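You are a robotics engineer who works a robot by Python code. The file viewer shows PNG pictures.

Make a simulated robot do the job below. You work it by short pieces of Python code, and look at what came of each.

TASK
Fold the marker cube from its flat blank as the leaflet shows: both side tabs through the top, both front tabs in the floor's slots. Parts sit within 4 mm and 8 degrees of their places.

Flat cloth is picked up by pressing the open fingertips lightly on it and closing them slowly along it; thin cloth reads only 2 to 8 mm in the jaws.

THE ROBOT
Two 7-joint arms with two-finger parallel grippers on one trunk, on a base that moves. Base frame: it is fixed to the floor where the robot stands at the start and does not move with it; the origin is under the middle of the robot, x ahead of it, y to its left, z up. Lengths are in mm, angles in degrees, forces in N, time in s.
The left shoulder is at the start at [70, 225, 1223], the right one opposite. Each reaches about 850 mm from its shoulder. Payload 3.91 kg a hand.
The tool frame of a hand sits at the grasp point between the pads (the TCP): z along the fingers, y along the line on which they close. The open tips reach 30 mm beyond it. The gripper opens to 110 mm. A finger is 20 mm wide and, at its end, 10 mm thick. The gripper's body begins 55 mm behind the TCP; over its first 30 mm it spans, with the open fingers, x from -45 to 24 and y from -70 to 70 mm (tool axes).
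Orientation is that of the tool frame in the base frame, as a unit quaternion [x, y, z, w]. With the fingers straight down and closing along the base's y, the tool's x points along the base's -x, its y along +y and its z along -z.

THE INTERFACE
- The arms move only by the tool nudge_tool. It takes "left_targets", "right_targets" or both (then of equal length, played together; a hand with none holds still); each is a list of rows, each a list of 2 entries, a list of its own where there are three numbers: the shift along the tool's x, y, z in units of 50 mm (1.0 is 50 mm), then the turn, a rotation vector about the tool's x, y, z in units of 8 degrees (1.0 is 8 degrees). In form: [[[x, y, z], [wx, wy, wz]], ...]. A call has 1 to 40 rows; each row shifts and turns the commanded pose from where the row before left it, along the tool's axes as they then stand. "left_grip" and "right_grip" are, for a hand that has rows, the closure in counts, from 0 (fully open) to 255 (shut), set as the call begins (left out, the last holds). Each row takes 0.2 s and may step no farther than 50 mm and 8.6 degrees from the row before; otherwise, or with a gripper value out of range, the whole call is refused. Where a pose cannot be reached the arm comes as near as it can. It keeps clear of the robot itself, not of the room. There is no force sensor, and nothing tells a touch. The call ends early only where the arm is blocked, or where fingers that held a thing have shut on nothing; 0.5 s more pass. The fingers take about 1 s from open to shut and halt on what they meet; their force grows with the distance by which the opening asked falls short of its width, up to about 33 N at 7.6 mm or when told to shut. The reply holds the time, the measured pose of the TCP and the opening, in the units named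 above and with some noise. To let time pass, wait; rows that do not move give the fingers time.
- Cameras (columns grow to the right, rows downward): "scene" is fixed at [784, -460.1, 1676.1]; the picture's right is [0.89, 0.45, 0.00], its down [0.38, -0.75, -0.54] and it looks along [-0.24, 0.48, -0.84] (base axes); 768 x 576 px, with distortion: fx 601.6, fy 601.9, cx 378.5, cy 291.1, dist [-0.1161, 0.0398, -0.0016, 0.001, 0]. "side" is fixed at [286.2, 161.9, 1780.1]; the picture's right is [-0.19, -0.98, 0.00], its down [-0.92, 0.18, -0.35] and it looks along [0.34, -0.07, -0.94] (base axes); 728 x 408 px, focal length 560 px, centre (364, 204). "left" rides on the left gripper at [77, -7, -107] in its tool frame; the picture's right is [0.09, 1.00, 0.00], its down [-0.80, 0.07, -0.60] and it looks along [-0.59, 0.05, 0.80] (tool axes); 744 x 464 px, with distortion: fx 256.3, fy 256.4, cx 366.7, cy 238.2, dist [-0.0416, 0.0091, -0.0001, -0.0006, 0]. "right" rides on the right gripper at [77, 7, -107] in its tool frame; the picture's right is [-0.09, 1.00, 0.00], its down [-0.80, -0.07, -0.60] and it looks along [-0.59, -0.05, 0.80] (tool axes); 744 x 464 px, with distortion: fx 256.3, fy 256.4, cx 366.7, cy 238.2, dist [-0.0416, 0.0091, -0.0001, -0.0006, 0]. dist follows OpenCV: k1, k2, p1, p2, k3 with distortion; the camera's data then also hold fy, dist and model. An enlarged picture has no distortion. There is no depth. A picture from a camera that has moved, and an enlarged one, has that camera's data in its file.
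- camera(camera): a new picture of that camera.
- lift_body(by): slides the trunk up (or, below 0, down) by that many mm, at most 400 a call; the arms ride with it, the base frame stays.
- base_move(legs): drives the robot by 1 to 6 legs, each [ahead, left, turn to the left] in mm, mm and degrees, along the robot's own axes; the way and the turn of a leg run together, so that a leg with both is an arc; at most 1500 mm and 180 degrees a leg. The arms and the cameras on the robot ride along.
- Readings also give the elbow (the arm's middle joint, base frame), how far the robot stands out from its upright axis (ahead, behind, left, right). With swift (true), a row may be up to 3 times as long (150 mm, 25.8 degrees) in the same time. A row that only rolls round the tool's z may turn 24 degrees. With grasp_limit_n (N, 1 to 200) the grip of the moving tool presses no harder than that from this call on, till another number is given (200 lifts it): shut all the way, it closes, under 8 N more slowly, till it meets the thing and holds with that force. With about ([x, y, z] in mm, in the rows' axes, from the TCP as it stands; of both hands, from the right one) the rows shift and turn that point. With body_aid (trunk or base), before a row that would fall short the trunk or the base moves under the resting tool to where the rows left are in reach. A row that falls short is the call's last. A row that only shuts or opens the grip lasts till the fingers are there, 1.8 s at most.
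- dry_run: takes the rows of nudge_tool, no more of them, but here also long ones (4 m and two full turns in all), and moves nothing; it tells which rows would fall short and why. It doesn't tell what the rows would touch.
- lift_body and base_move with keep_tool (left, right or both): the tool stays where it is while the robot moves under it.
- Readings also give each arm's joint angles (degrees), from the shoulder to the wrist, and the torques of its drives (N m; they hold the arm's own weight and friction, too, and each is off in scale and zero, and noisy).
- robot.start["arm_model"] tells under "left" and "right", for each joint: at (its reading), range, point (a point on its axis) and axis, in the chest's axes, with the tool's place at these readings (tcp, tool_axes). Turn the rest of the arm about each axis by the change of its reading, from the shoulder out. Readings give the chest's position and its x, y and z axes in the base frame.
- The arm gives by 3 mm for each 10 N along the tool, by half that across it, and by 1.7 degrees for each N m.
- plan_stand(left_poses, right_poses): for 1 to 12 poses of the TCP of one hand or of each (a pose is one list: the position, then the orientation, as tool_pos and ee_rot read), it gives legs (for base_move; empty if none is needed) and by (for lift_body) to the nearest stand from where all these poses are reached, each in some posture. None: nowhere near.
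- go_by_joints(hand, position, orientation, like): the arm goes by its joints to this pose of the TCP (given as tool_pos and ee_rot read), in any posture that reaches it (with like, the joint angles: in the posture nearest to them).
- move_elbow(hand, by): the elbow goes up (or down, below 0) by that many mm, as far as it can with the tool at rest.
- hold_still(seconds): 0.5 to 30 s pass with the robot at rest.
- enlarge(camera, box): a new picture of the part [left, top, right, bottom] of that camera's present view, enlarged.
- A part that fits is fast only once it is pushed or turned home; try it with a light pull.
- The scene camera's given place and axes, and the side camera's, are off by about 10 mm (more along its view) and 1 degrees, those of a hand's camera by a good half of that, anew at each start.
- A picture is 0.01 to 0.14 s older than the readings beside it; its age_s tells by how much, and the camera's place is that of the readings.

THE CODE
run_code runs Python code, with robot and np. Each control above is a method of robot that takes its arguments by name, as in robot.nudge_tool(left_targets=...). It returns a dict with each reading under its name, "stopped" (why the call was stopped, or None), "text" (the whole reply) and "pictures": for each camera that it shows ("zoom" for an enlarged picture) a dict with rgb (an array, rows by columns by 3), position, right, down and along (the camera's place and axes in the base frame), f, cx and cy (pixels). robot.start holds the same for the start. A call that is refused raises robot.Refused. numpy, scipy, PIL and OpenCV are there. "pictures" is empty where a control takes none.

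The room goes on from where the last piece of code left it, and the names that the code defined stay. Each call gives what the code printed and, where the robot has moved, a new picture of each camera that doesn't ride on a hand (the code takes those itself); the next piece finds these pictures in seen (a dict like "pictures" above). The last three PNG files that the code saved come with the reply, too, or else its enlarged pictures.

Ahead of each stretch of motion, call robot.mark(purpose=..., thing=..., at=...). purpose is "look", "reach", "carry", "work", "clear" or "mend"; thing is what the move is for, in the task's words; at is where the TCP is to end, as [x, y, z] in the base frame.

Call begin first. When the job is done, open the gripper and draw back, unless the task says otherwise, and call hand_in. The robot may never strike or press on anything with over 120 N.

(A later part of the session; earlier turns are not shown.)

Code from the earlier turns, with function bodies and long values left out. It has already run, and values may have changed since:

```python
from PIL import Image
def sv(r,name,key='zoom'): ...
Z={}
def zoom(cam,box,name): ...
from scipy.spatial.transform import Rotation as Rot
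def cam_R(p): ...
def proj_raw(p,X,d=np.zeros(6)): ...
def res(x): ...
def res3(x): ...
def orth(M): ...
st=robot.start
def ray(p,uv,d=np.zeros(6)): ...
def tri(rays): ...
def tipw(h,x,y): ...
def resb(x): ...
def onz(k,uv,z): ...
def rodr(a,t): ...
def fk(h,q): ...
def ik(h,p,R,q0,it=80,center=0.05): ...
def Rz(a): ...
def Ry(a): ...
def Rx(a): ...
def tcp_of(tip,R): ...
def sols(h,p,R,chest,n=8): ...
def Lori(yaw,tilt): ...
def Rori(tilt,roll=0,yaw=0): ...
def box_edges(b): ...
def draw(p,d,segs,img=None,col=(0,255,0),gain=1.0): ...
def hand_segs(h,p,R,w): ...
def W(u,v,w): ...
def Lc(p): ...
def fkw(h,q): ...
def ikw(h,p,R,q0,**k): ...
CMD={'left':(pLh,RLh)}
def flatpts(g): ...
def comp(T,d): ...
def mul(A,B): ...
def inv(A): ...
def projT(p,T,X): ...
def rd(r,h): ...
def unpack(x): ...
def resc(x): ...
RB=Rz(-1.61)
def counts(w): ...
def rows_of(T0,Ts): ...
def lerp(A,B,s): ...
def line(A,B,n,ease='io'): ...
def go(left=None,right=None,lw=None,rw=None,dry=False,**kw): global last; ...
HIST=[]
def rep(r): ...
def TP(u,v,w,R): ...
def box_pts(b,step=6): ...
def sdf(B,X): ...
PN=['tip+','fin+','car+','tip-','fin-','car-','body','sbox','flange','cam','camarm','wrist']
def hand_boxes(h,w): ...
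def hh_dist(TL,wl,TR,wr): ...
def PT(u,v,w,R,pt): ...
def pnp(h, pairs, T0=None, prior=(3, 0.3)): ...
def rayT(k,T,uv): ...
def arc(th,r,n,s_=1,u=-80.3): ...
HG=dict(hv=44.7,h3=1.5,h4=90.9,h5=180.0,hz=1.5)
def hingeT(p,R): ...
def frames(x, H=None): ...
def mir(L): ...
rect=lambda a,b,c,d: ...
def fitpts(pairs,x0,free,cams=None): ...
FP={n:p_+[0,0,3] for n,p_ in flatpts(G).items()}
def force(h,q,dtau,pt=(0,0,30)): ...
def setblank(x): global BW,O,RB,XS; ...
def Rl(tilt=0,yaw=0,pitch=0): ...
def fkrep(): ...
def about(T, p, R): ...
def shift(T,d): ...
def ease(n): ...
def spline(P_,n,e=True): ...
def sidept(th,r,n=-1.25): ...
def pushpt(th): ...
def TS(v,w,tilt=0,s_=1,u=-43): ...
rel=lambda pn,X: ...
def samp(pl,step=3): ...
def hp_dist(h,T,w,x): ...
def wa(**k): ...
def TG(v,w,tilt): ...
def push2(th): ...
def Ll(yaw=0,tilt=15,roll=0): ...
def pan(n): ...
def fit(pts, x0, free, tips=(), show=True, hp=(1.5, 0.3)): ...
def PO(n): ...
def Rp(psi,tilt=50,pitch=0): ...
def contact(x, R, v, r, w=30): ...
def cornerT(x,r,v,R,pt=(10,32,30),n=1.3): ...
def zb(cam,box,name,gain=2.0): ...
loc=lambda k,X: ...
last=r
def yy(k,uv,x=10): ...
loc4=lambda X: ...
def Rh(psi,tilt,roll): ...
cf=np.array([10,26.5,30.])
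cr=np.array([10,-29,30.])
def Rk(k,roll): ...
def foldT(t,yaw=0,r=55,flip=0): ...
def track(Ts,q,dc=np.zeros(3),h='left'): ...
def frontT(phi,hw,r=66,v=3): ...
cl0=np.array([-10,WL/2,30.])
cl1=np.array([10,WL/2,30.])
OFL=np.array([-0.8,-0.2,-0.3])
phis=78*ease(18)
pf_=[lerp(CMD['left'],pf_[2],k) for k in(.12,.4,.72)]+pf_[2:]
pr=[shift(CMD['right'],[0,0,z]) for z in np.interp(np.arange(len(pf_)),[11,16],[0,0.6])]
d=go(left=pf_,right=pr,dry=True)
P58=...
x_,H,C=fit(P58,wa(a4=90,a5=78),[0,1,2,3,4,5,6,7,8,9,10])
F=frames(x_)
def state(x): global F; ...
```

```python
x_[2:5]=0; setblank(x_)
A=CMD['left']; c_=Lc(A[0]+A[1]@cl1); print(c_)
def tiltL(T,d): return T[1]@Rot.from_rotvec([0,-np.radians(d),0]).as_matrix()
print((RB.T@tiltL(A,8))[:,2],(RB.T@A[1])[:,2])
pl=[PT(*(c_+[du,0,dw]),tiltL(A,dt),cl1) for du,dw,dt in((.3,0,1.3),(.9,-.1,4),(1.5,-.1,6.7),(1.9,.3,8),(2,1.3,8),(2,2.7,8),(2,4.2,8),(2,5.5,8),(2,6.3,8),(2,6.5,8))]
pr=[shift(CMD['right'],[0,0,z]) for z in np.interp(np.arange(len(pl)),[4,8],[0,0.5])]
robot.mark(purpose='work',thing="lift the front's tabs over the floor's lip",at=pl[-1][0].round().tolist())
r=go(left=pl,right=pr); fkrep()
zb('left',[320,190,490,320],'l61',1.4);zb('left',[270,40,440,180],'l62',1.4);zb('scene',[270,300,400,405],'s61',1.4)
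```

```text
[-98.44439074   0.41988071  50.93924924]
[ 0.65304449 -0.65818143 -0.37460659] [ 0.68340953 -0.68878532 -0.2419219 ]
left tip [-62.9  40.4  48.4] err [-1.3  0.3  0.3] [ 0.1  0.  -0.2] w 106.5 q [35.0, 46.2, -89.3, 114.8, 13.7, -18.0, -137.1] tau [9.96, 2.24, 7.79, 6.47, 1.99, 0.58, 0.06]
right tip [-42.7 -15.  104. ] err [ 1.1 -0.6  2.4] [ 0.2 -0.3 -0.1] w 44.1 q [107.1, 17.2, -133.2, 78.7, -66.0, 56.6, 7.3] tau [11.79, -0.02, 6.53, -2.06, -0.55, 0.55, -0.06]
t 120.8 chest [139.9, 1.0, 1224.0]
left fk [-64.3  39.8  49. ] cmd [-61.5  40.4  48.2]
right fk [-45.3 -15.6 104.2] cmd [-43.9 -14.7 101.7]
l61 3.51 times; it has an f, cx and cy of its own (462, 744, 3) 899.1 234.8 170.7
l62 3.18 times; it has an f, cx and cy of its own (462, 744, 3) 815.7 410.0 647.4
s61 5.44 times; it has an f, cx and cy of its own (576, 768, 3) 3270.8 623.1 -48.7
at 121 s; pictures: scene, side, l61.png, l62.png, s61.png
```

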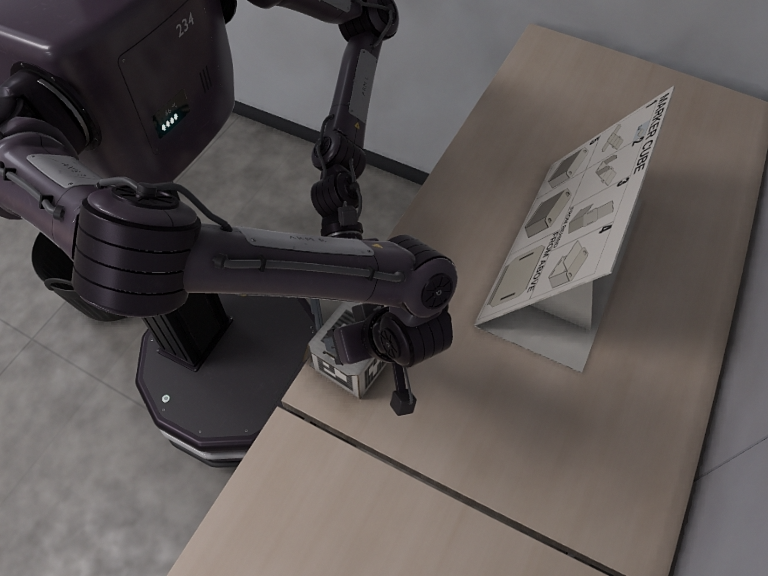

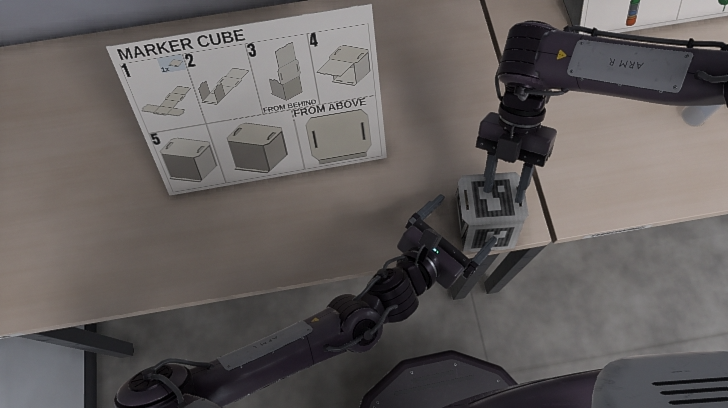

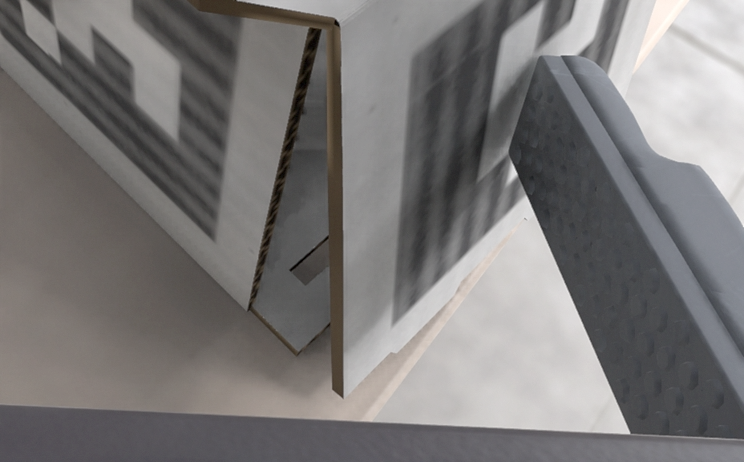

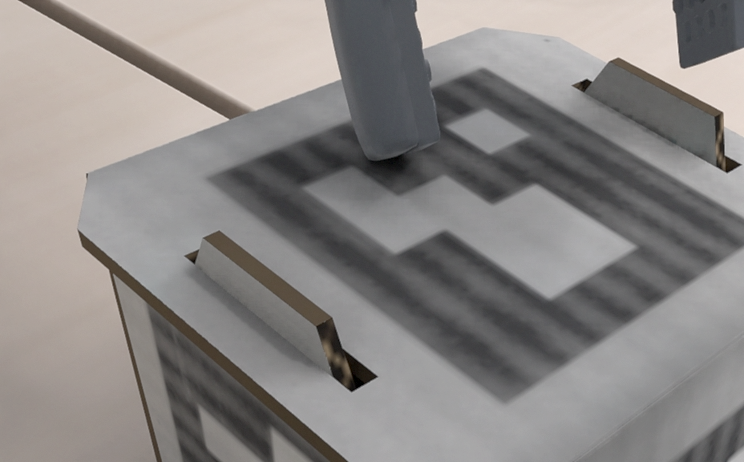

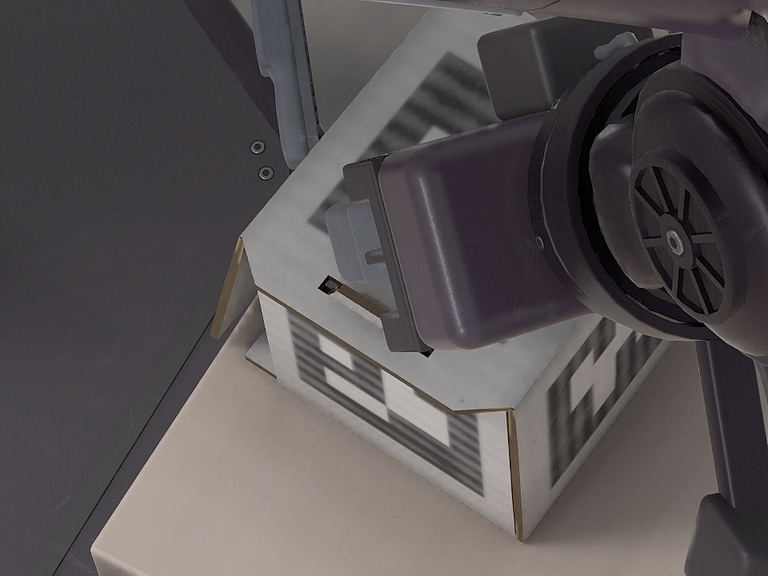

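```python
def greg(h,q):
    t,R,pts,axs=fk(h,q); gz=np.array([0,0,9.81])
    ms=[(2,(pts[1]+pts[3])/2),(3,pts[4]),(4,pts[5]),(6,t-120*R[:,2]),(6,t-120*R[:,2]+80*R[:,0])]
    return np.array([[np.cross(axs[j],p_-pts[j])@gz/1000 if j<=k else 0 for k,p_ in ms] for j in range(7)])
for i,r_ in enumerate(HIST): print(i,r_['clock'],end='; ')
byt=lambda t:min(HIST,key=lambda r_:abs(r_['clock']-t))
free={'left':[st,byt(62.9),byt(67.4),byt(114.6),{'left_joint angles':[25.1,16.8,-103.6,100,68.5,-31,-161.2],'left_joint torques':[6.36,-3.84,4.27,7.38,.43,.87,-.11]}],'right':[st]+[byt(t) for t in(15.8,18.3,22.5,32.5,40.5,55.4,60.5,62.9,68.9,77.5,81.7)]}
GM={}
for h in free:
    A_=np.vstack([np.c_[greg(h,r_[h+'_joint angles']),np.eye(7)] for r_ in free[h]]); b=np.concatenate([r_[h+'_joint torques'] for r_ in free[h]]); wt=np.tile(1/np.array([.6,.6,.5,.5,.15,.12,.06]),len(free[h]))
    GM[h]=np.linalg.lstsq(np.vstack([A_*wt[:,None],np.c_[np.zeros((7,5)),np.diag(wt[:7])]]),np.r_[b*wt,np.zeros(7)],rcond=None)[0]; print('\n',h,GM[h].round(2),(A_@GM[h]-b).reshape(-1,7).std(0).round(2))
def ext(h,r_,pt):
    q=r_[h+'_joint angles']; dt=np.array(r_[h+'_joint torques'])-np.c_[greg(h,q),np.eye(7)]@GM[h]
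    t,R,pts,axs=fk(h,q); J=np.cross(axs,t+R@np.array(pt)-pts)/1000; w=1/np.array([.6,.6,.5,.5,.18,.15,.07])
    return (RB.T@np.linalg.lstsq(J*w[:,None],-dt*w,rcond=None)[0]).round(1)
for r_ in HIST:
    if r_['clock']>85: print(r_['clock'],'on R',ext('right',r_,cf if r_['clock']<100 else cr),'on L',ext('left',r_,cl1))
```

```text
0 11.1; 1 15.8; 2 18.3; 3 22.5; 4 26.1; 5 27.9; 6 31.5; 7 32.5; 8 40.5; 9 44.2; 10 47.3; 11 50.1; 12 55.4; 13 60.5; 14 62.9; 15 67.4; 16 68.9; 17 71.7; 18 73.1; 19 76.4; 20 77.5; 21 81.7; 22 86.2; 23 89.4; 24 91.2; 25 94.0; 26 94.7; 27 95.1; 28 96.6; 29 98.4; 30 102.0; 31 103.4; 32 105.0; 33 106.6; 34 108.1; 35 109.3; 36 114.6; 37 118.6; 38 120.8; 
 left [ 4.8   1.27 -0.09  1.34  0.05 -0.33  0.19  0.13  0.14 -0.01  0.   -0.08] [0.35 0.15 0.3  0.17 0.08 0.03 0.02]

 right [ 3.1   0.96 -0.52  2.06  0.06 -1.47  0.2   2.27 -0.31 -0.08  0.05 -0.08] [0.55 0.36 0.26 0.37 0.08 0.07 0.05]
86.2 on R [ 2.4 -1.  -0.6] on L [-0.4  0.4  3.4]
89.4 on R [  0.9 -10.6   3.3] on L [-1.3  7.3  6.7]
91.2 on R [-1.1 -0.6  1.9] on L [-0.6  0.6  0.2]
94.0 on R [-0.8  0.1  2.5] on L [ 2.2 -2.7  1.3]
94.7 on R [-1.1  0.2  2.2] on L [ 1.9 -2.6  1.4]
95.1 on R [-0.9 -0.2  2.6] on L [ 2.2 -2.7  1.4]
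96.6 on R [-0.8  0.1  1.8] on L [ 2.  -0.6  2.1]
98.4 on R [-0.4  0.   2.3] on L [ 0.  -0.3  1.7]
102.0 on R [-0.4 -0.9  2.5] on L [ 0.4 -0.4  1.9]
103.4 on R [-0.6 -1.2  2.8] on L [1.8 0.4 0.2]
105.0 on R [ 2.2 -0.   1.6] on L [-0.4 -0.1  1.8]
106.6 on R [ 1.9 -0.8  3.2] on L [-0.4 -0.1  1.6]
108.1 on R [ 0.4 -2.2  8.4] on L [ 0.  -0.1  1.8]
109.3 on R [0.5 0.2 5.5] on L [0.8 0.6 1.1]
114.6 on R [-0.7 -0.7  8. ] on L [-0.6  0.7  0.3]
118.6 on R [ 1.3 -0.3  4.7] on L [-2.4  0.8 -0.6]
120.8 on R [1.7 0.2 4.6] on L [-1.9 -1.6 -1.8]
at 121 s; pictures: none, as the robot has not moved
```

```python
A=CMD['left']
pl=[shift(A,[4.4*k,-0.5*k,7*k]) for k in ease(7)]
robot.mark(purpose='work',thing="lift the front's tabs over the floor's lip",at=pl[-1][0].round().tolist())
r=go(left=pl); fkrep(); print('on R',ext('right',r,cr),'on L',ext('left',r,cl1))
zb('left',[320,190,490,320],'l63',1.4);zb('left',[270,60,440,200],'l64',1.4);zb('scene',[270,300,400,405],'s63',1.4)
```

```text
left tip [-59.5  40.   54.3] err [-2.2  0.5 -0.7] [ 0.2  0.2 -0.3] w 106.5 q [35.7, 46.4, -88.7, 115.3, 12.6, -18.6, -136.2] tau [10.78, 1.17, 8.51, 6.74, 2.13, 0.58, 0.11]
right tip [-42.3 -14.6 103.5] err [ 1.5 -0.3  1.9] [ 0.3 -0.3 -0.2] w 44.1 q [107.1, 17.2, -133.1, 78.7, -65.9, 56.5, 7.4] tau [12.03, 0.07, 6.73, -1.57, -0.62, 0.68, -0.03]
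t 122.6 chest [139.9, 1.1, 1224.0]
left fk [-60.3  40.4  54.9] cmd [-57.1  39.9  55.2]
right fk [-44.8 -14.7 104.3] cmd [-43.9 -14.7 101.7]
on R [2.2 0.4 3.9] on L [-4.1  1.4 -1.3]
l63 3.51 times; it has an f, cx and cy of its own (462, 744, 3) 899.1 234.8 170.7
l64 3.21 times; it has an f, cx and cy of its own (462, 744, 3) 822.0 410.1 584.4
s63 5.44 times; it has an f, cx and cy of its own (576, 768, 3) 3270.8 623.1 -48.7
at 123 s; pictures: scene, side, l63.png, l64.png, s63.png
```

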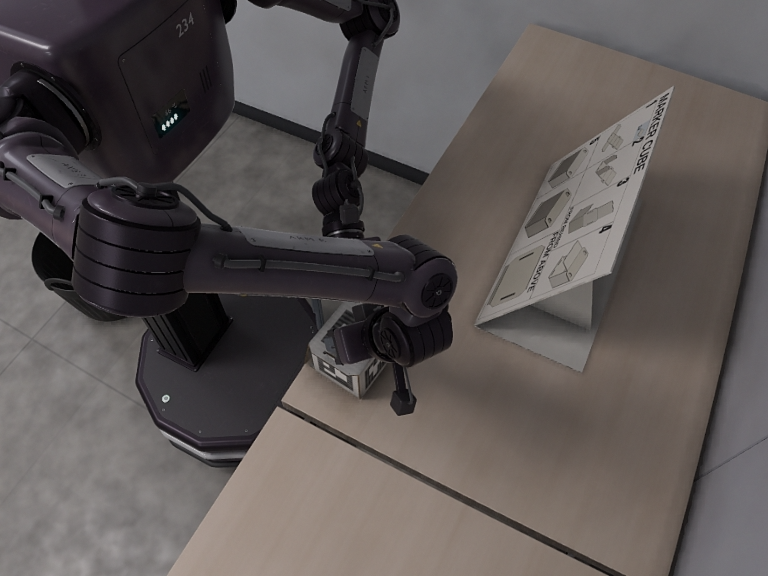

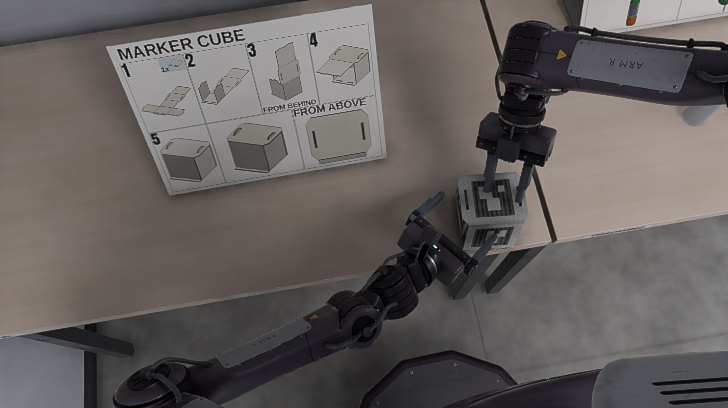

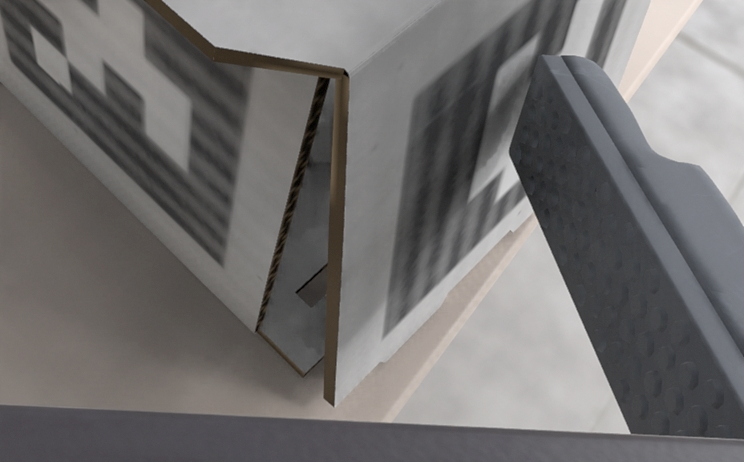

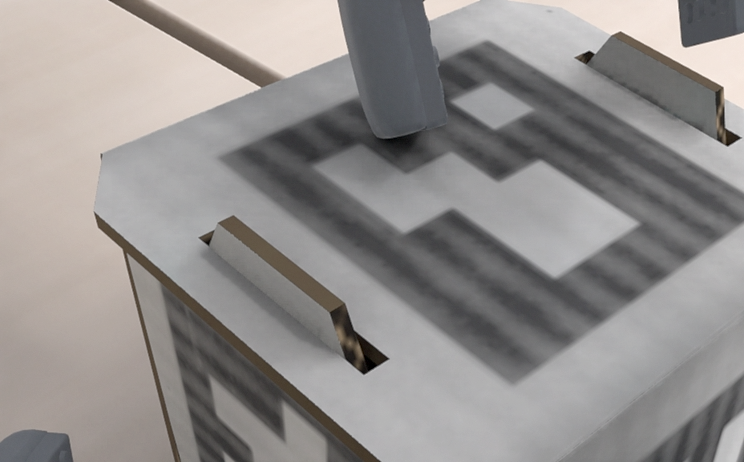

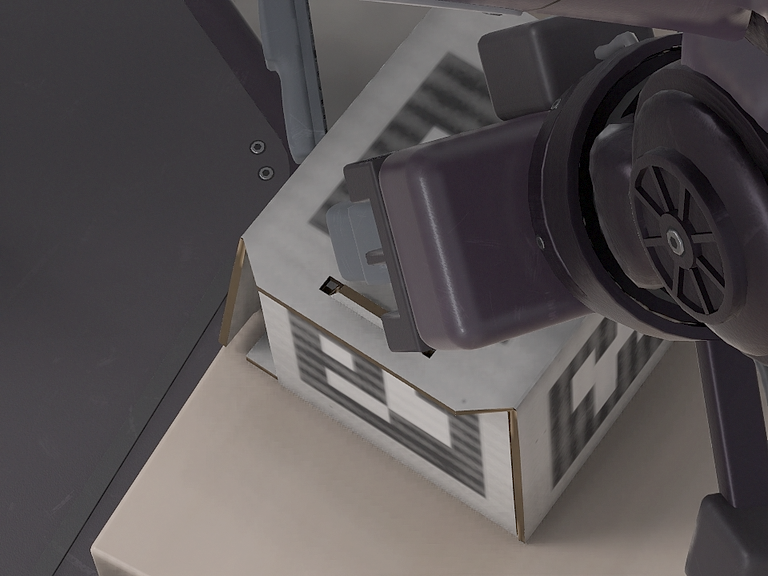

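```python
zoom('scene',[230,260,440,430],'s70')
zoom('side',[400,130,620,290],'d70')
zoom('left',[230,40,560,340],'l70')
```

```text
s70 3.34 times; it has an f, cx and cy of its own (576, 768, 3) 2011.4 532.3 104.5
d70 2.55 times; it has an f, cx and cy of its own (408, 728, 3) 1429.2 -8.3 188.7
l70 1.49 times; it has an f, cx and cy of its own (462, 744, 3) 380.9 327.0 306.2
at 123 s; pictures: s70.png, d70.png, l70.png
```

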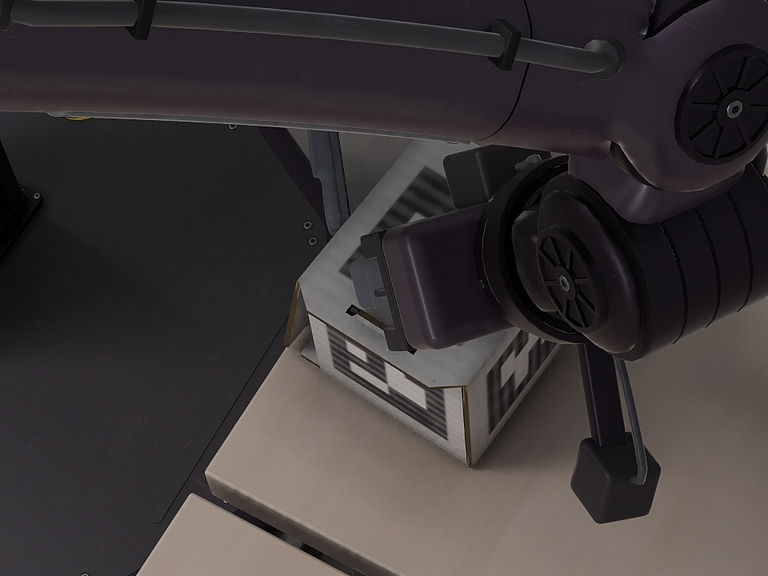

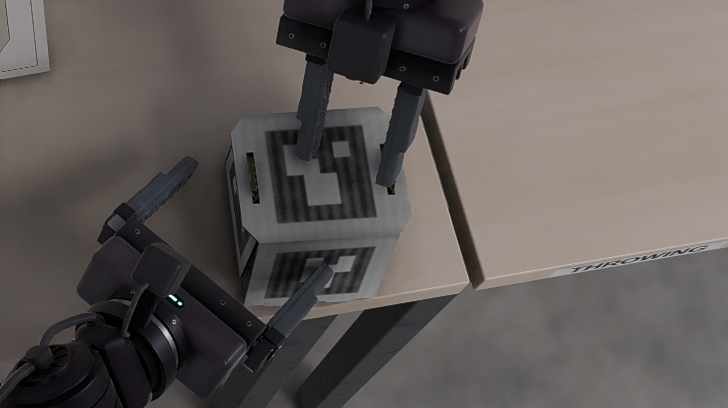

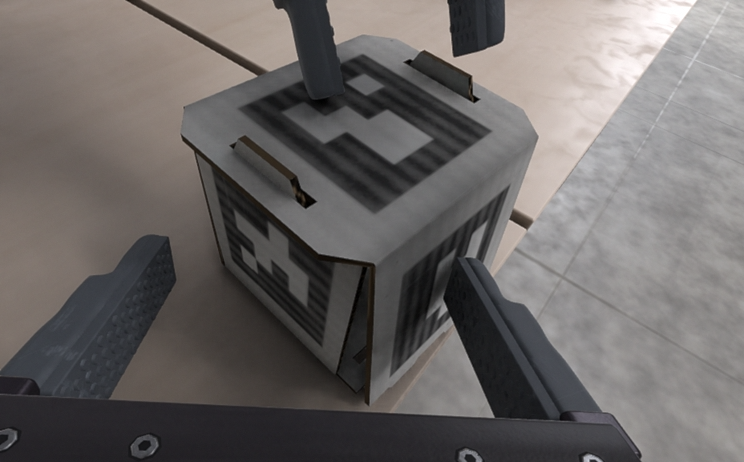

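```python
import os
print(os.getcwd(), sorted(os.listdir('.')))
print(XS, HG)
print({k:v.round(1).tolist() if hasattr(v,'round') else v for k,v in FP.items()})
print(last['text'])
r=robot.camera(camera='scene'); Image.fromarray(r['pictures']['scene']['rgb']).save('full_s.png')
r=robot.camera(camera='side'); Image.fromarray(r['pictures']['side']['rgb']).save('full_d.png')
zb('left',[320,190,490,320],'l71',1.8)
```

```text
/workdir/runs/start0 ['.link', '.mark', '.new', '.shown', 'a.png', 'b.png', 'c.png', 'd1.png', 'd13.png', 'd16.png', 'd19.png', 'd2.png', 'd22.png', 'd23.png', 'd24.png', 'd25.png', 'd30.png', 'd31.png', 'd35.png', 'd36.png', 'd38.png', 'd39.png', 'd4.png', 'd40.png', 'd41.png', 'd48.png', 'd5.png', 'd53.png', 'd55.png', 'd56.png', 'd58.png', 'd70.png', 'dd.png', 'dh1.png', 'dl.png', 'l1.png', 'l10.png', 'l11.png', 'l12.png', 'l13.png', 'l14.png', 'l15.png', 'l16.png', 'l17.png', 'l19.png', 'l2.png', 'l20.png', 'l21.png', 'l22.png', 'l23.png', 'l24.png', 'l25.png', 'l26.png', 'l27.png', 'l28.png', 'l29.png', 'l3.png', 'l31.png', 'l32.png', 'l33.png', 'l34.png', 'l35.png', 'l36.png', 'l38.png', 'l4.png', 'l40.png', 'l41.png', 'l42.png', 'l43.png', 'l44.png', 'l45.png', 'l46.png', 'l47.png', 'l48.png', 'l49.png', 'l5.png', 'l50.png', 'l51.png', 'l52.png', 'l53.png', 'l54.png', 'l55.png', 'l56.png', 'l57.png', 'l58.png', 'l59.png', 'l6.png', 'l60.png', 'l61.png', 'l62.png', 'l63.png', 'l64.png', 'l7.png', 'l70.png', 'l8.png', 'l9.png', 'lf1.png', 'lf2.png', 'lf3.png', 'lf4.png', 'now.json', 'pics', 'printed.txt', 'r1.png', 'r10.png', 'r11.png', 'r16.png', 'r17.png', 'r18.png', 'r19.png', 'r2.png', 'r20.png', 'r21.png', 'r22.png', 'r23.png', 'r24.png', 'r25.png', 'r28.png', 'r29.png', 'r3.png', 'r35.png', 'r36.png', 'r37.png', 'r38.png', 'r39.png', 'r40.png',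 'r41.png', 'r48.png', 'r55.png', 'r56.png', 'r6.png', 'r7.png', 'r8.png', 'rf1.png', 'rf2.png', 'rr.png', 's1.png', 's10.png', 's11.png', 's12.png', 's13.png', 's2.png', 's25.png', 's3.png', 's30.png', 's31.png', 's39.png', 's4.png', 's5.png', 's57.png', 's58.png', 's61.png', 's63.png', 's7.png', 's70.png', 's8.png', 's9.png', 'sh1.png', 'sh2.png', 'sh3.png', 'sh4.png', 'ss.png']
[-2.57289397  7.43031677  0.          0.          0.         -6.3632606
 89.51299739 89.89179628 90.4487196  90.46912471 75.81005177] {'hv': 44.7, 'h3': 1.5, 'h4': 90.9, 'h5': 180.0, 'hz': 1.63}
{'F1': [-98.3, 44.7, 3.0], 'A1f': [-85.6, 131.6, 3.0], 'A1b': [-0.5, 131.6, 3.0], 'B1': [0.0, 45.8, 3.0], 'T1f': [-54.8, 140.6, 3.0], 'T1b': [-31.2, 140.6, 3.0], 'T1f0': [-60.0, 131.6, 3.0], 'T1b0': [-26.2, 131.6, 3.0], 'C1': [-85.6, 44.7, 3.0], 'E1': [267.0, 45.8, 3.0], 'H451': [179.9, 45.8, 3.0], 'H341': [91.0, 45.8, 3.0], 'W1a': [102.9, 55.4, 3.0], 'W1b': [168.3, 55.4, 3.0], 'S1ao': [117.3, 47.1, 3.0], 'S1ai': [117.3, 42.2, 3.0], 'S1bo': [153.6, 47.1, 3.0], 'S1bi': [153.6, 42.2, 3.0], 'G1of': [-89.9, 33.7, 3.0], 'G1ob': [-85.2, 33.7, 3.0], 'G1if': [-89.9, 10.0, 3.0], 'G1ib': [-85.2, 10.0, 3.0], 'F2': [-98.3, -44.7, 3.0], 'A2f': [-85.6, -131.6, 3.0], 'A2b': [-0.5, -131.6, 3.0], 'B2': [0.0, -45.8, 3.0], 'T2f': [-54.8, -140.6, 3.0], 'T2b': [-31.2, -140.6, 3.0], 'T2f0': [-60.0, -131.6, 3.0], 'T2b0': [-26.2, -131.6, 3.0], 'C2': [-85.6, -44.7, 3.0], 'E2': [267.0, -45.8, 3.0], 'H452': [179.9, -45.8, 3.0], 'H342': [91.0, -45.8, 3.0], 'W2a': [102.9, -55.4, 3.0], 'W2b': [168.3, -55.4, 3.0], 'S2ao': [117.3, -47.1, 3.0], 'S2ai': [117.3, -42.2, 3.0], 'S2bo': [153.6, -47.1, 3.0], 'S2bi': [153.6, -42.2, 3.0], 'G2of': [-89.9, -33.7, 3.0], 'G2ob': [-85.2, -33.7, 3.0], 'G2if': [-89.9, -10.0, 3.0], 'G2ib': [-85.2, -10.0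, 3.0], 'K1o0': [267.1, 33.2, 3.0], 'K1o': [270.2, 30.6, 3.0], 'K1i': [270.2, 13.2, 3.0], 'K1i0': [267.1, 10.7, 3.0], 'K2o0': [267.1, -33.2, 3.0], 'K2o': [270.2, -30.6, 3.0], 'K2i': [270.2, -13.2, 3.0], 'K2i0': [267.1, -10.7, 3.0]}
clock: 122.6
left_tool_pos: [546.1, -39.3, 866.0]
left_ee_rot: [0.741, -0.374, 0.497, 0.251]
left_width: 106.5
left_joint angles: [35.7, 46.4, -88.7, 115.3, 12.6, -18.6, -136.2]
left_joint torques: [10.78, 1.17, 8.51, 6.74, 2.13, 0.58, 0.11]
left_elbow: [334.3, 428.1, 1044.8]
right_tool_pos: [588.2, -123.1, 928.6]
right_ee_rot: [0.892, -0.342, -0.296, 0.02]
right_width: 44.1
right_joint angles: [107.1, 17.2, -133.1, 78.7, -65.9, 56.5, 7.4]
right_joint torques: [12.03, 0.07, 6.73, -1.57, -0.62, 0.68, -0.03]
right_elbow: [486.6, -298.9, 1292.9]
left joints allow a turn about the tool's z of: [40.0, -350.0]
trunk travel left (down, up): [-718.0, 222.0]
robot x, y, heading: [135.8, -3.0, 0.2]
stands out: [620.0, 265.0, 493.0, 379.0]
chest position: [139.9, 1.1, 1224.0]
chest axes: [[1.0, 0.0017, -0.0036], [-0.0017, 1.0, -0.0003], [0.0036, 0.0003, 1.0]]
l71 3.51 times; it has an f, cx and cy of its own (462, 744, 3) 899.1 234.8 170.7
at 123 s; pictures: full_s.png, full_d.png, l71.png
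```

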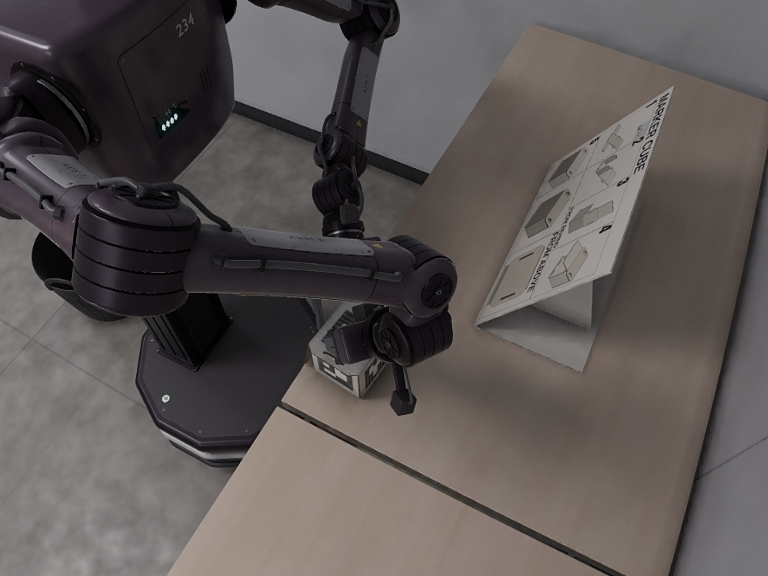

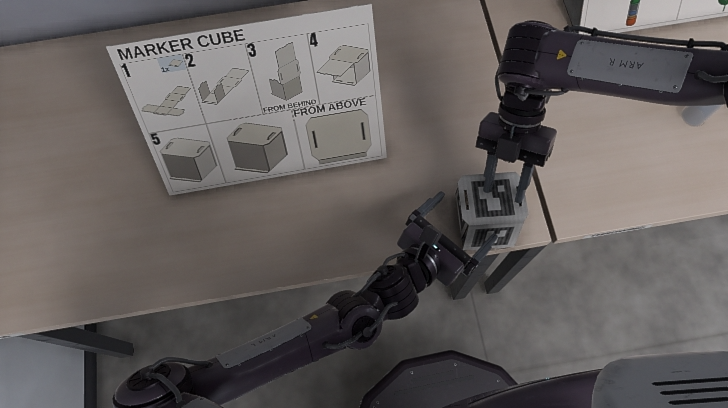

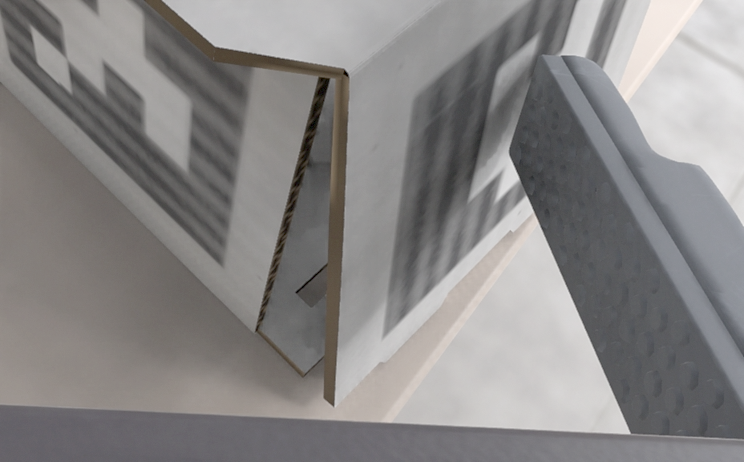

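```python
T=CMD['right']
for pt in [(10,-29,30),(10,-22,30),(10,22,30),(10,29,30),(-10,22,30),(0,25,30)]:
    print(pt,Lc(T[0]+T[1]@np.array(pt)).round(1))
print((RB.T@T[1]).round(3))
zb('left',[400,40,540,130],'l72',1.5)
zb('right',[230,80,560,290],'r72',1.3)
zb('side',[470,165,550,225],'d72',1.5)
```

```text
(10, -29, 30) [-23.3   4.3  89.5]
(10, -22, 30) [-26.6  -1.6  91.2]
(10, 22, 30) [-47.8 -38.6 102. ]
(10, 29, 30) [-51.2 -44.5 103.7]
(-10, 22, 30) [-61.2 -27.9 112.3]
(0, 25, 30) [-56.  -35.8 107.9]
[[ 0.671 -0.482 -0.563]
 [-0.534 -0.841  0.083]
 [-0.514  0.245 -0.822]]
l72 4.79 times; it has an f, cx and cy of its own (462, 744, 3) 1226.4 -139.0 983.4
r72 2.13 times; it has an f, cx and cy of its own (462, 744, 3) 546.3 307.6 348.7
d72 6.80 times; it has an f, cx and cy of its own (408, 728, 3) 3811.3 -628.8 265.2
at 123 s; pictures: l72.png, r72.png, d72.png
```

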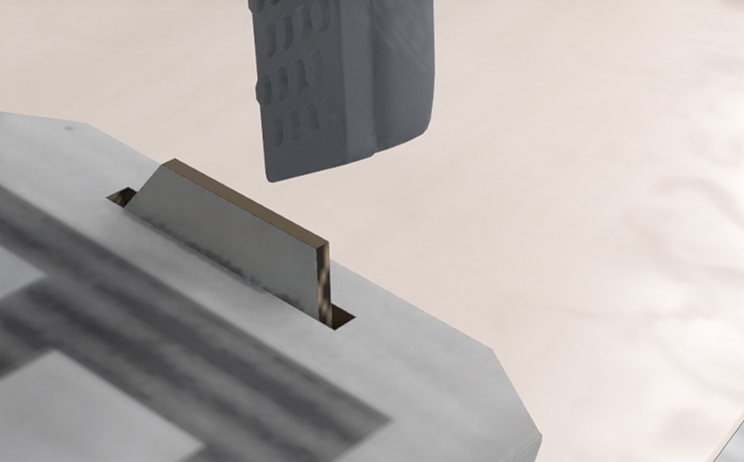

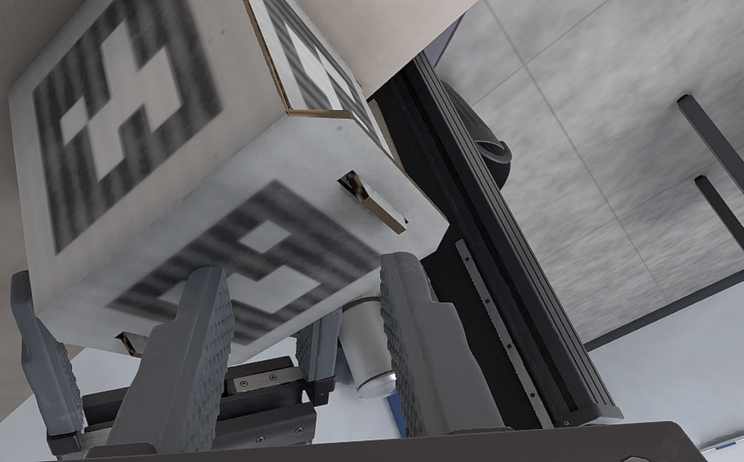

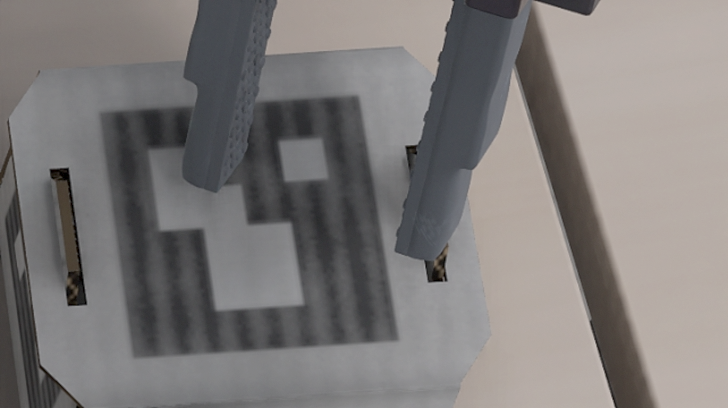

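```python
P72={'l72':{'T2b':(163,162),'T2f':(317,248),'T2b-':(174,159),'T2f-':(328,241),'S2bi-':(335,330),'S2bo-':(356,317),'S2ai-':(106,197),'S2ao-':(128,187),'W2b-':(492,347),'W2a-':(87,123)},
'l71':{'F1':(305,374),'G1ob':(296,293),'E1':(324,396),'E1-':(335,406),'W1b-':(216,47),'W1b':(215,59)},
'r72':{'T2f':(398,234),'T2f-':(406,229),'T2b':(361,203),'T2b-':(369,198),'S2ai-':(337,180),'S2ao-':(352,170)},
'd72':{'S1ao-':(51,169),'S1ai-':(69,168),'S1bo-':(68,306),'S1bi-':(86,304),'S2bo-':(447,281),'S2bi-':(429,283),'W2a-':(402,46),'W1a-':(8,118)}}
x,H,C=fit(P72,wa(a5=80),[0,1,5,6,7,8,9,10]); state(x); x72=x.copy(); H72=H; C72=C
F=frames(x)
for n in ('T2f','T2b','T1f','T1b','A1f','A2f'): print(n,Lc(F[pan(n)][0]+F[pan(n)][1]@FP[n]).round(2),Lc(F[pan(n)][0]+F[pan(n)][1]@PO(n)).round(2))
for n in ('S2bo','S2ao','S1bo','S1ao','H451'): print(n,Lc(F[4][0]+F[4][1]@FP[n]).round(2),Lc(F[4][0]+F[4][1]@PO(n)).round(2))
T=H['right']
from PIL import ImageDraw
for k in ('l72','r72','d72'):
    im=Image.open(k+'.png'); d=ImageDraw.Draw(im)
    for s in (1,-1):
        q=[projT(Z[k],C[k[0]],T[0]+T[1]@np.array(pt))[0] for pt in [(10,22*s,30),(10,32*s,30),(-10,32*s,30),(-10,22*s,30),(10,22*s,30)]]
        d.line([tuple(a) for a in q],fill=(255,0,0))
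    im.save('o'+k+'.png')
for pt in [(10,-29,30),(10,-22,30),(10,22,30),(10,29,30)]:
    print(pt,Lc(T[0]+T[1]@np.array(pt)).round(1))
print(hand_boxes('right',44),PN)
```

```text
x [-1.6   8.04  0.    0.    0.   -5.9  87.96 89.43 90.33 90.49 77.78]
sd [0.2  0.14 0.18 0.   0.12 0.08 0.18 0.19]
res [-1.   3.2 -1.4 -0.2  1.2  0.1  0.2 -0.2 -1.6 -0.2 -0.4 -1.  -0.   0.2
  1.5 -1.   0.7  3.1  0.1 -0.5  0.5 -0.   0.1 -0.1 -0.2  0.7 -0.3 -0.
  0.5 -1.4 -0.2  1.4  0.3  0.4  0.4  0.2 -0.4 -0.5  0.6 -1.6 -1.   1.4
  0.   0.  -1.9  0.2 -0.3 -0.2 -0.6  0.   1.3  0.7  0.1 -1.2 -1.8 -1.8
 45.8 41.8  1.1 -0.1]
left true tip [-59.66  40.15  54.31] true-cmd [-2.6   0.24 -0.85] [ 0.12 -0.14 -0.12]
right true tip [-43.35 -14.22 102.74] true-cmd [0.58 0.52 1.02] [0.04 0.06 0.07]
hinge45 [-88.11  -0.    89.75] tab in [-104.6    30.6     1.06] tab out [-107.29   30.6     1.6 ]
L corners on front [array([226.5,   5.3,  -2. ]), array([207.3,  -0.1,  -0.6])] R on top [array([117.4,   0.6,   0.8])]
T2f [-53.5  -43.65  97.5 ] [-53.47 -46.4   97.47]
T2b [-29.91 -43.46  97.5 ] [-29.89 -46.21  97.47]
T1f [-54.23  47.37  97.48] [-54.25  50.12  97.38]
T1b [-30.64  47.56  97.48] [-30.67  50.3   97.38]
A1f [-85.12  46.8   88.5 ] [-85.14  49.55  88.41]
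A2f [-84.39 -43.81  88.52] [-84.37 -46.56  88.49]
S2bo [-60.4  -46.51  88.76] [-60.44 -46.51  91.51]
S2ao [-24.13 -46.22  89.28] [-24.17 -46.22  92.03]
S1bo [-61.16  47.65  88.76] [-61.19  47.65  91.51]
S1ao [-24.89  47.94  89.28] [-24.93  47.94  92.03]
H451 [-87.47  46.17  88.38] [-87.5   46.17  91.13]
(10, -29, 30) [-22.7   4.9  90.5]
(10, -22, 30) [-26.1  -1.   92.2]
(10, 22, 30) [-47.2 -38.1 103. ]
(10, 29, 30) [-50.6 -44.  104.7]
[[[ -10.    10. ]
  [  22.    32. ]
  [   5.    30. ]]

 [[ -11.5   11.5]
  [  22.    36. ]
  [ -40.     5. ]]

 [[ -14.    14. ]
  [  22.    37. ]
  [ -70.   -40. ]]

 [[ -10.    10. ]
  [ -32.   -22. ]
  [   5.    30. ]]

 [[ -11.5   11.5]
  [ -36.   -22. ]
  [ -40.     5. ]]

 [[ -14.    14. ]
  [ -37.   -22. ]
  [ -70.   -40. ]]

 [[ -24.    24. ]
  [ -53.    53. ]
  [-107.   -55. ]]

 [[ -45.   -24. ]
  [ -17.    17. ]
  [-105.   -62. ]]

 [[ -40.    40. ]
  [ -40.    40. ]
  [-150.  -107. ]]

 [[  60.    97. ]
  [ -10.    24. ]
  [-142.  -103. ]]

 [[  35.    65. ]
  [  -8.     8. ]
  [-138.  -122. ]]

 [[ -48.    48. ]
  [ -48.    48. ]
  [-290.  -150. ]]] ['tip+', 'fin+', 'car+', 'tip-', 'fin-', 'car-', 'body', 'sbox', 'flange', 'cam', 'camarm', 'wrist']
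at 123 s; pictures: ol72.png, or72.png, od72.png
```

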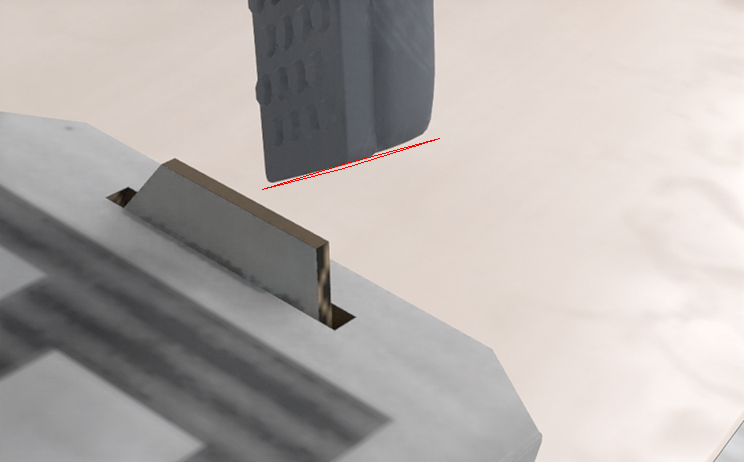

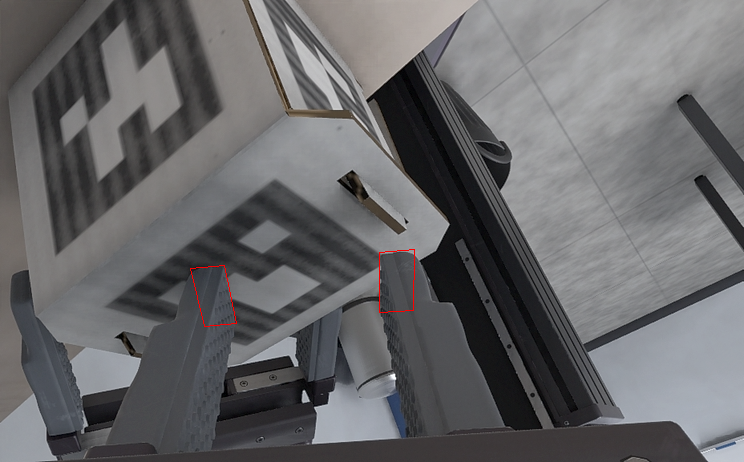

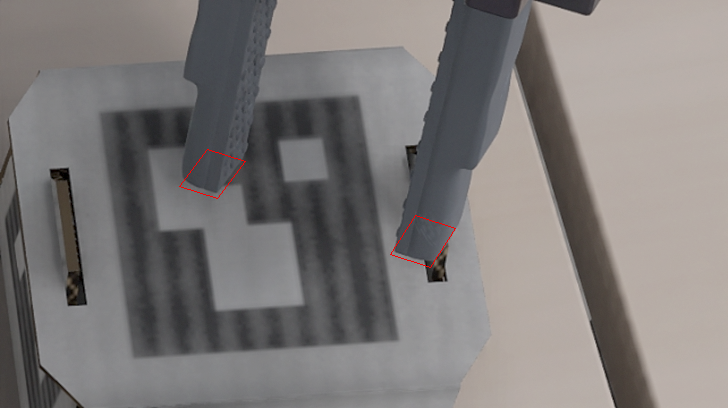

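```python
del P72['d72']['W1a-']
x,H,C=fit(P72,wa(a5=80),[0,1,5,7,8,9,10]); state(x); x72=x.copy()
F=frames(x)
tabc=lambda n:(Lc(F[pan(n)][0]+F[pan(n)][1]@FP[n])+Lc(F[pan(n)][0]+F[pan(n)][1]@PO(n)))/2
print(tabc('T2f'),tabc('T2b'))
T0=CMD['right']; RTOP=T0
pin=Lc(T0[0]+T0[1]@np.array([10,-29,30.])); pout=Lc(T0[0]+T0[1]@np.array([10,26.5,30.]))
dv=-45.3-pin[1]; dw=2.8; du=-np.sqrt(55.5**2-dv**2-dw**2)
a=(pout-pin)/55.5; b=np.array([du,dv,dw])/55.5
ax=np.cross(a,b); Rr=Rot.from_rotvec(ax/np.linalg.norm(ax)*np.arccos(a@b)).as_matrix()
T1=shift(about(T0,pin,Rr),[0,0,0.9])
for pt in [(10,-29,30),(10,26.5,30)]: print(pt,Lc(T1[0]+T1[1]@np.array(pt)).round(1))
print(np.degrees(np.arccos(a@b)),hp_dist('right',T1,44,x),hh_dist(CMD['left'],106,T1,44))
path=[]
for s in ease(8):
    Ts=about(T0,pin,Rot.from_rotvec(s*Rot.from_matrix(Rr).as_rotvec()).as_matrix())
    path.append(shift(Ts,[0,0,0.9*np.clip((s-0.7)/0.3,0,1)]))
print(go(right=path,dry=True))
```

```text
x [-1.64  7.98  0.    0.    0.   -5.96 89.51 89.43 90.33 90.49 77.77]
sd [0.19 0.14 0.17 0.12 0.08 0.17 0.19]
res [-0.9  3.2 -1.4 -0.2  1.3  0.1  0.3 -0.2 -1.6 -0.2 -0.4 -1.   0.   0.2
  1.5 -1.   0.7  3.1  0.1 -0.5  0.5 -0.   0.1 -0.1 -0.2  0.7 -0.3 -0.
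  0.5 -1.4 -0.2  1.4  0.2  0.4  0.4  0.2 -0.4 -0.5  0.6 -1.6 -1.   1.4
  0.1  0.  -1.6  0.1  0.  -0.2 -0.4 -0.   1.4  0.6  0.3 -0.9 -1.5 -1.5
 46.2 42. ]
left true tip [-59.66  40.11  54.31] true-cmd [-2.6   0.2  -0.86] [ 0.12 -0.14 -0.18]
right true tip [-43.41 -14.29 102.75] true-cmd [0.52 0.46 1.03] [0.04 0.07 0.06]
hinge45 [-88.11   0.    89.74] tab in [-104.6    30.6     1.05] tab out [-107.29   30.6     1.6 ]
L corners on front [array([226.5,   5.3,  -2. ]), array([207.3,  -0.1,  -0.6])] R on top [array([117.4,   0.6,   0.8])]
[-53.55839014 -45.07316912  97.48698909] [-29.97391763 -44.90567231  97.48698909]
(10, -29, 30) [-23.3   4.3  90.4]
(10, 26.5, 30) [-48.  -45.3  93.2]
11.762214905094092 {0: '87.2tip-', 1: '30.0tip-', 2: '-4.2tip+', 3: '18.7tip-', 4: '-1.0tip-', 5: '24.7tip+', 'tab': 89.8} (60.1, 'Ltip+', 'Rtip+')
every row is in reach
at 123 s; pictures: scene, side
```

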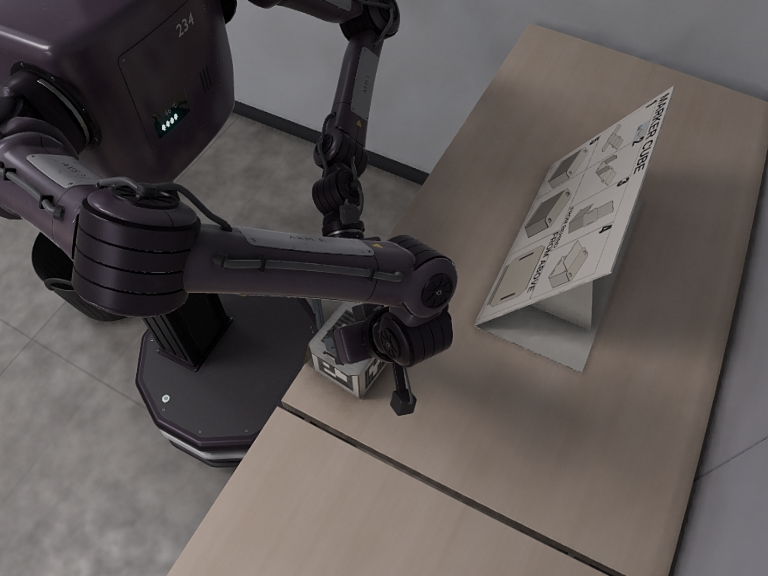

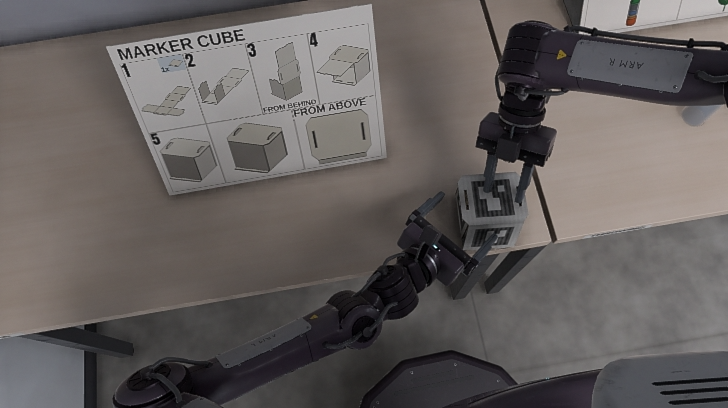

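```python
robot.mark(purpose='work',thing='marker cube: hold it by the side tab so the top can rise for the front tabs',at=path[-1][0].round(0).tolist())
r=go(right=path)
print('R',ext('right',r,(10,26,30)),'L',ext('left',r,cl1)); fkrep()
zb('left',[270,40,540,208],'l73',1.5)
zb('right',[230,80,560,290],'r73',1.3)
zb('left',[320,190,490,320],'l74',1.8)
```

```text
left tip [-58.3  39.   55.9] err [-1.3 -0.6  0.8] [-0.1  0.1 -0.1] w 106.0 q [35.7, 46.3, -88.6, 115.4, 12.7, -18.6, -136.1] tau [8.58, 1.31, 6.69, 6.09, 1.61, 0.66, 0.0]
right tip [-42.9 -17.3 100.5] err [0.8 0.3 3.3] [-0.2  0.1 -0.1] w 44.1 q [105.5, 27.4, -126.8, 85.4, -63.5, 48.3, 2.2] tau [11.44, -0.21, 7.45, -0.96, -0.04, 0.36, -0.24]
t 124.4 chest [139.8, 0.9, 1223.9]
R [ 1.3 -0.2  6. ] L [-1.7  0.9  0. ]
left fk [-59.9  39.2  56.9] cmd [-57.1  39.9  55.2]
right fk [-45.1 -18.4 101.2] cmd [-43.6 -17.6  97.2]
l73 2.63 times; it has an f, cx and cy of its own (462, 744, 3) 675.2 265.5 541.4
r73 2.13 times; it has an f, cx and cy of its own (462, 744, 3) 546.3 307.6 348.7
l74 3.51 times; it has an f, cx and cy of its own (462, 744, 3) 899.1 234.8 170.7
at 124 s; pictures: scene, side, l73.png, r73.png, l74.png
```

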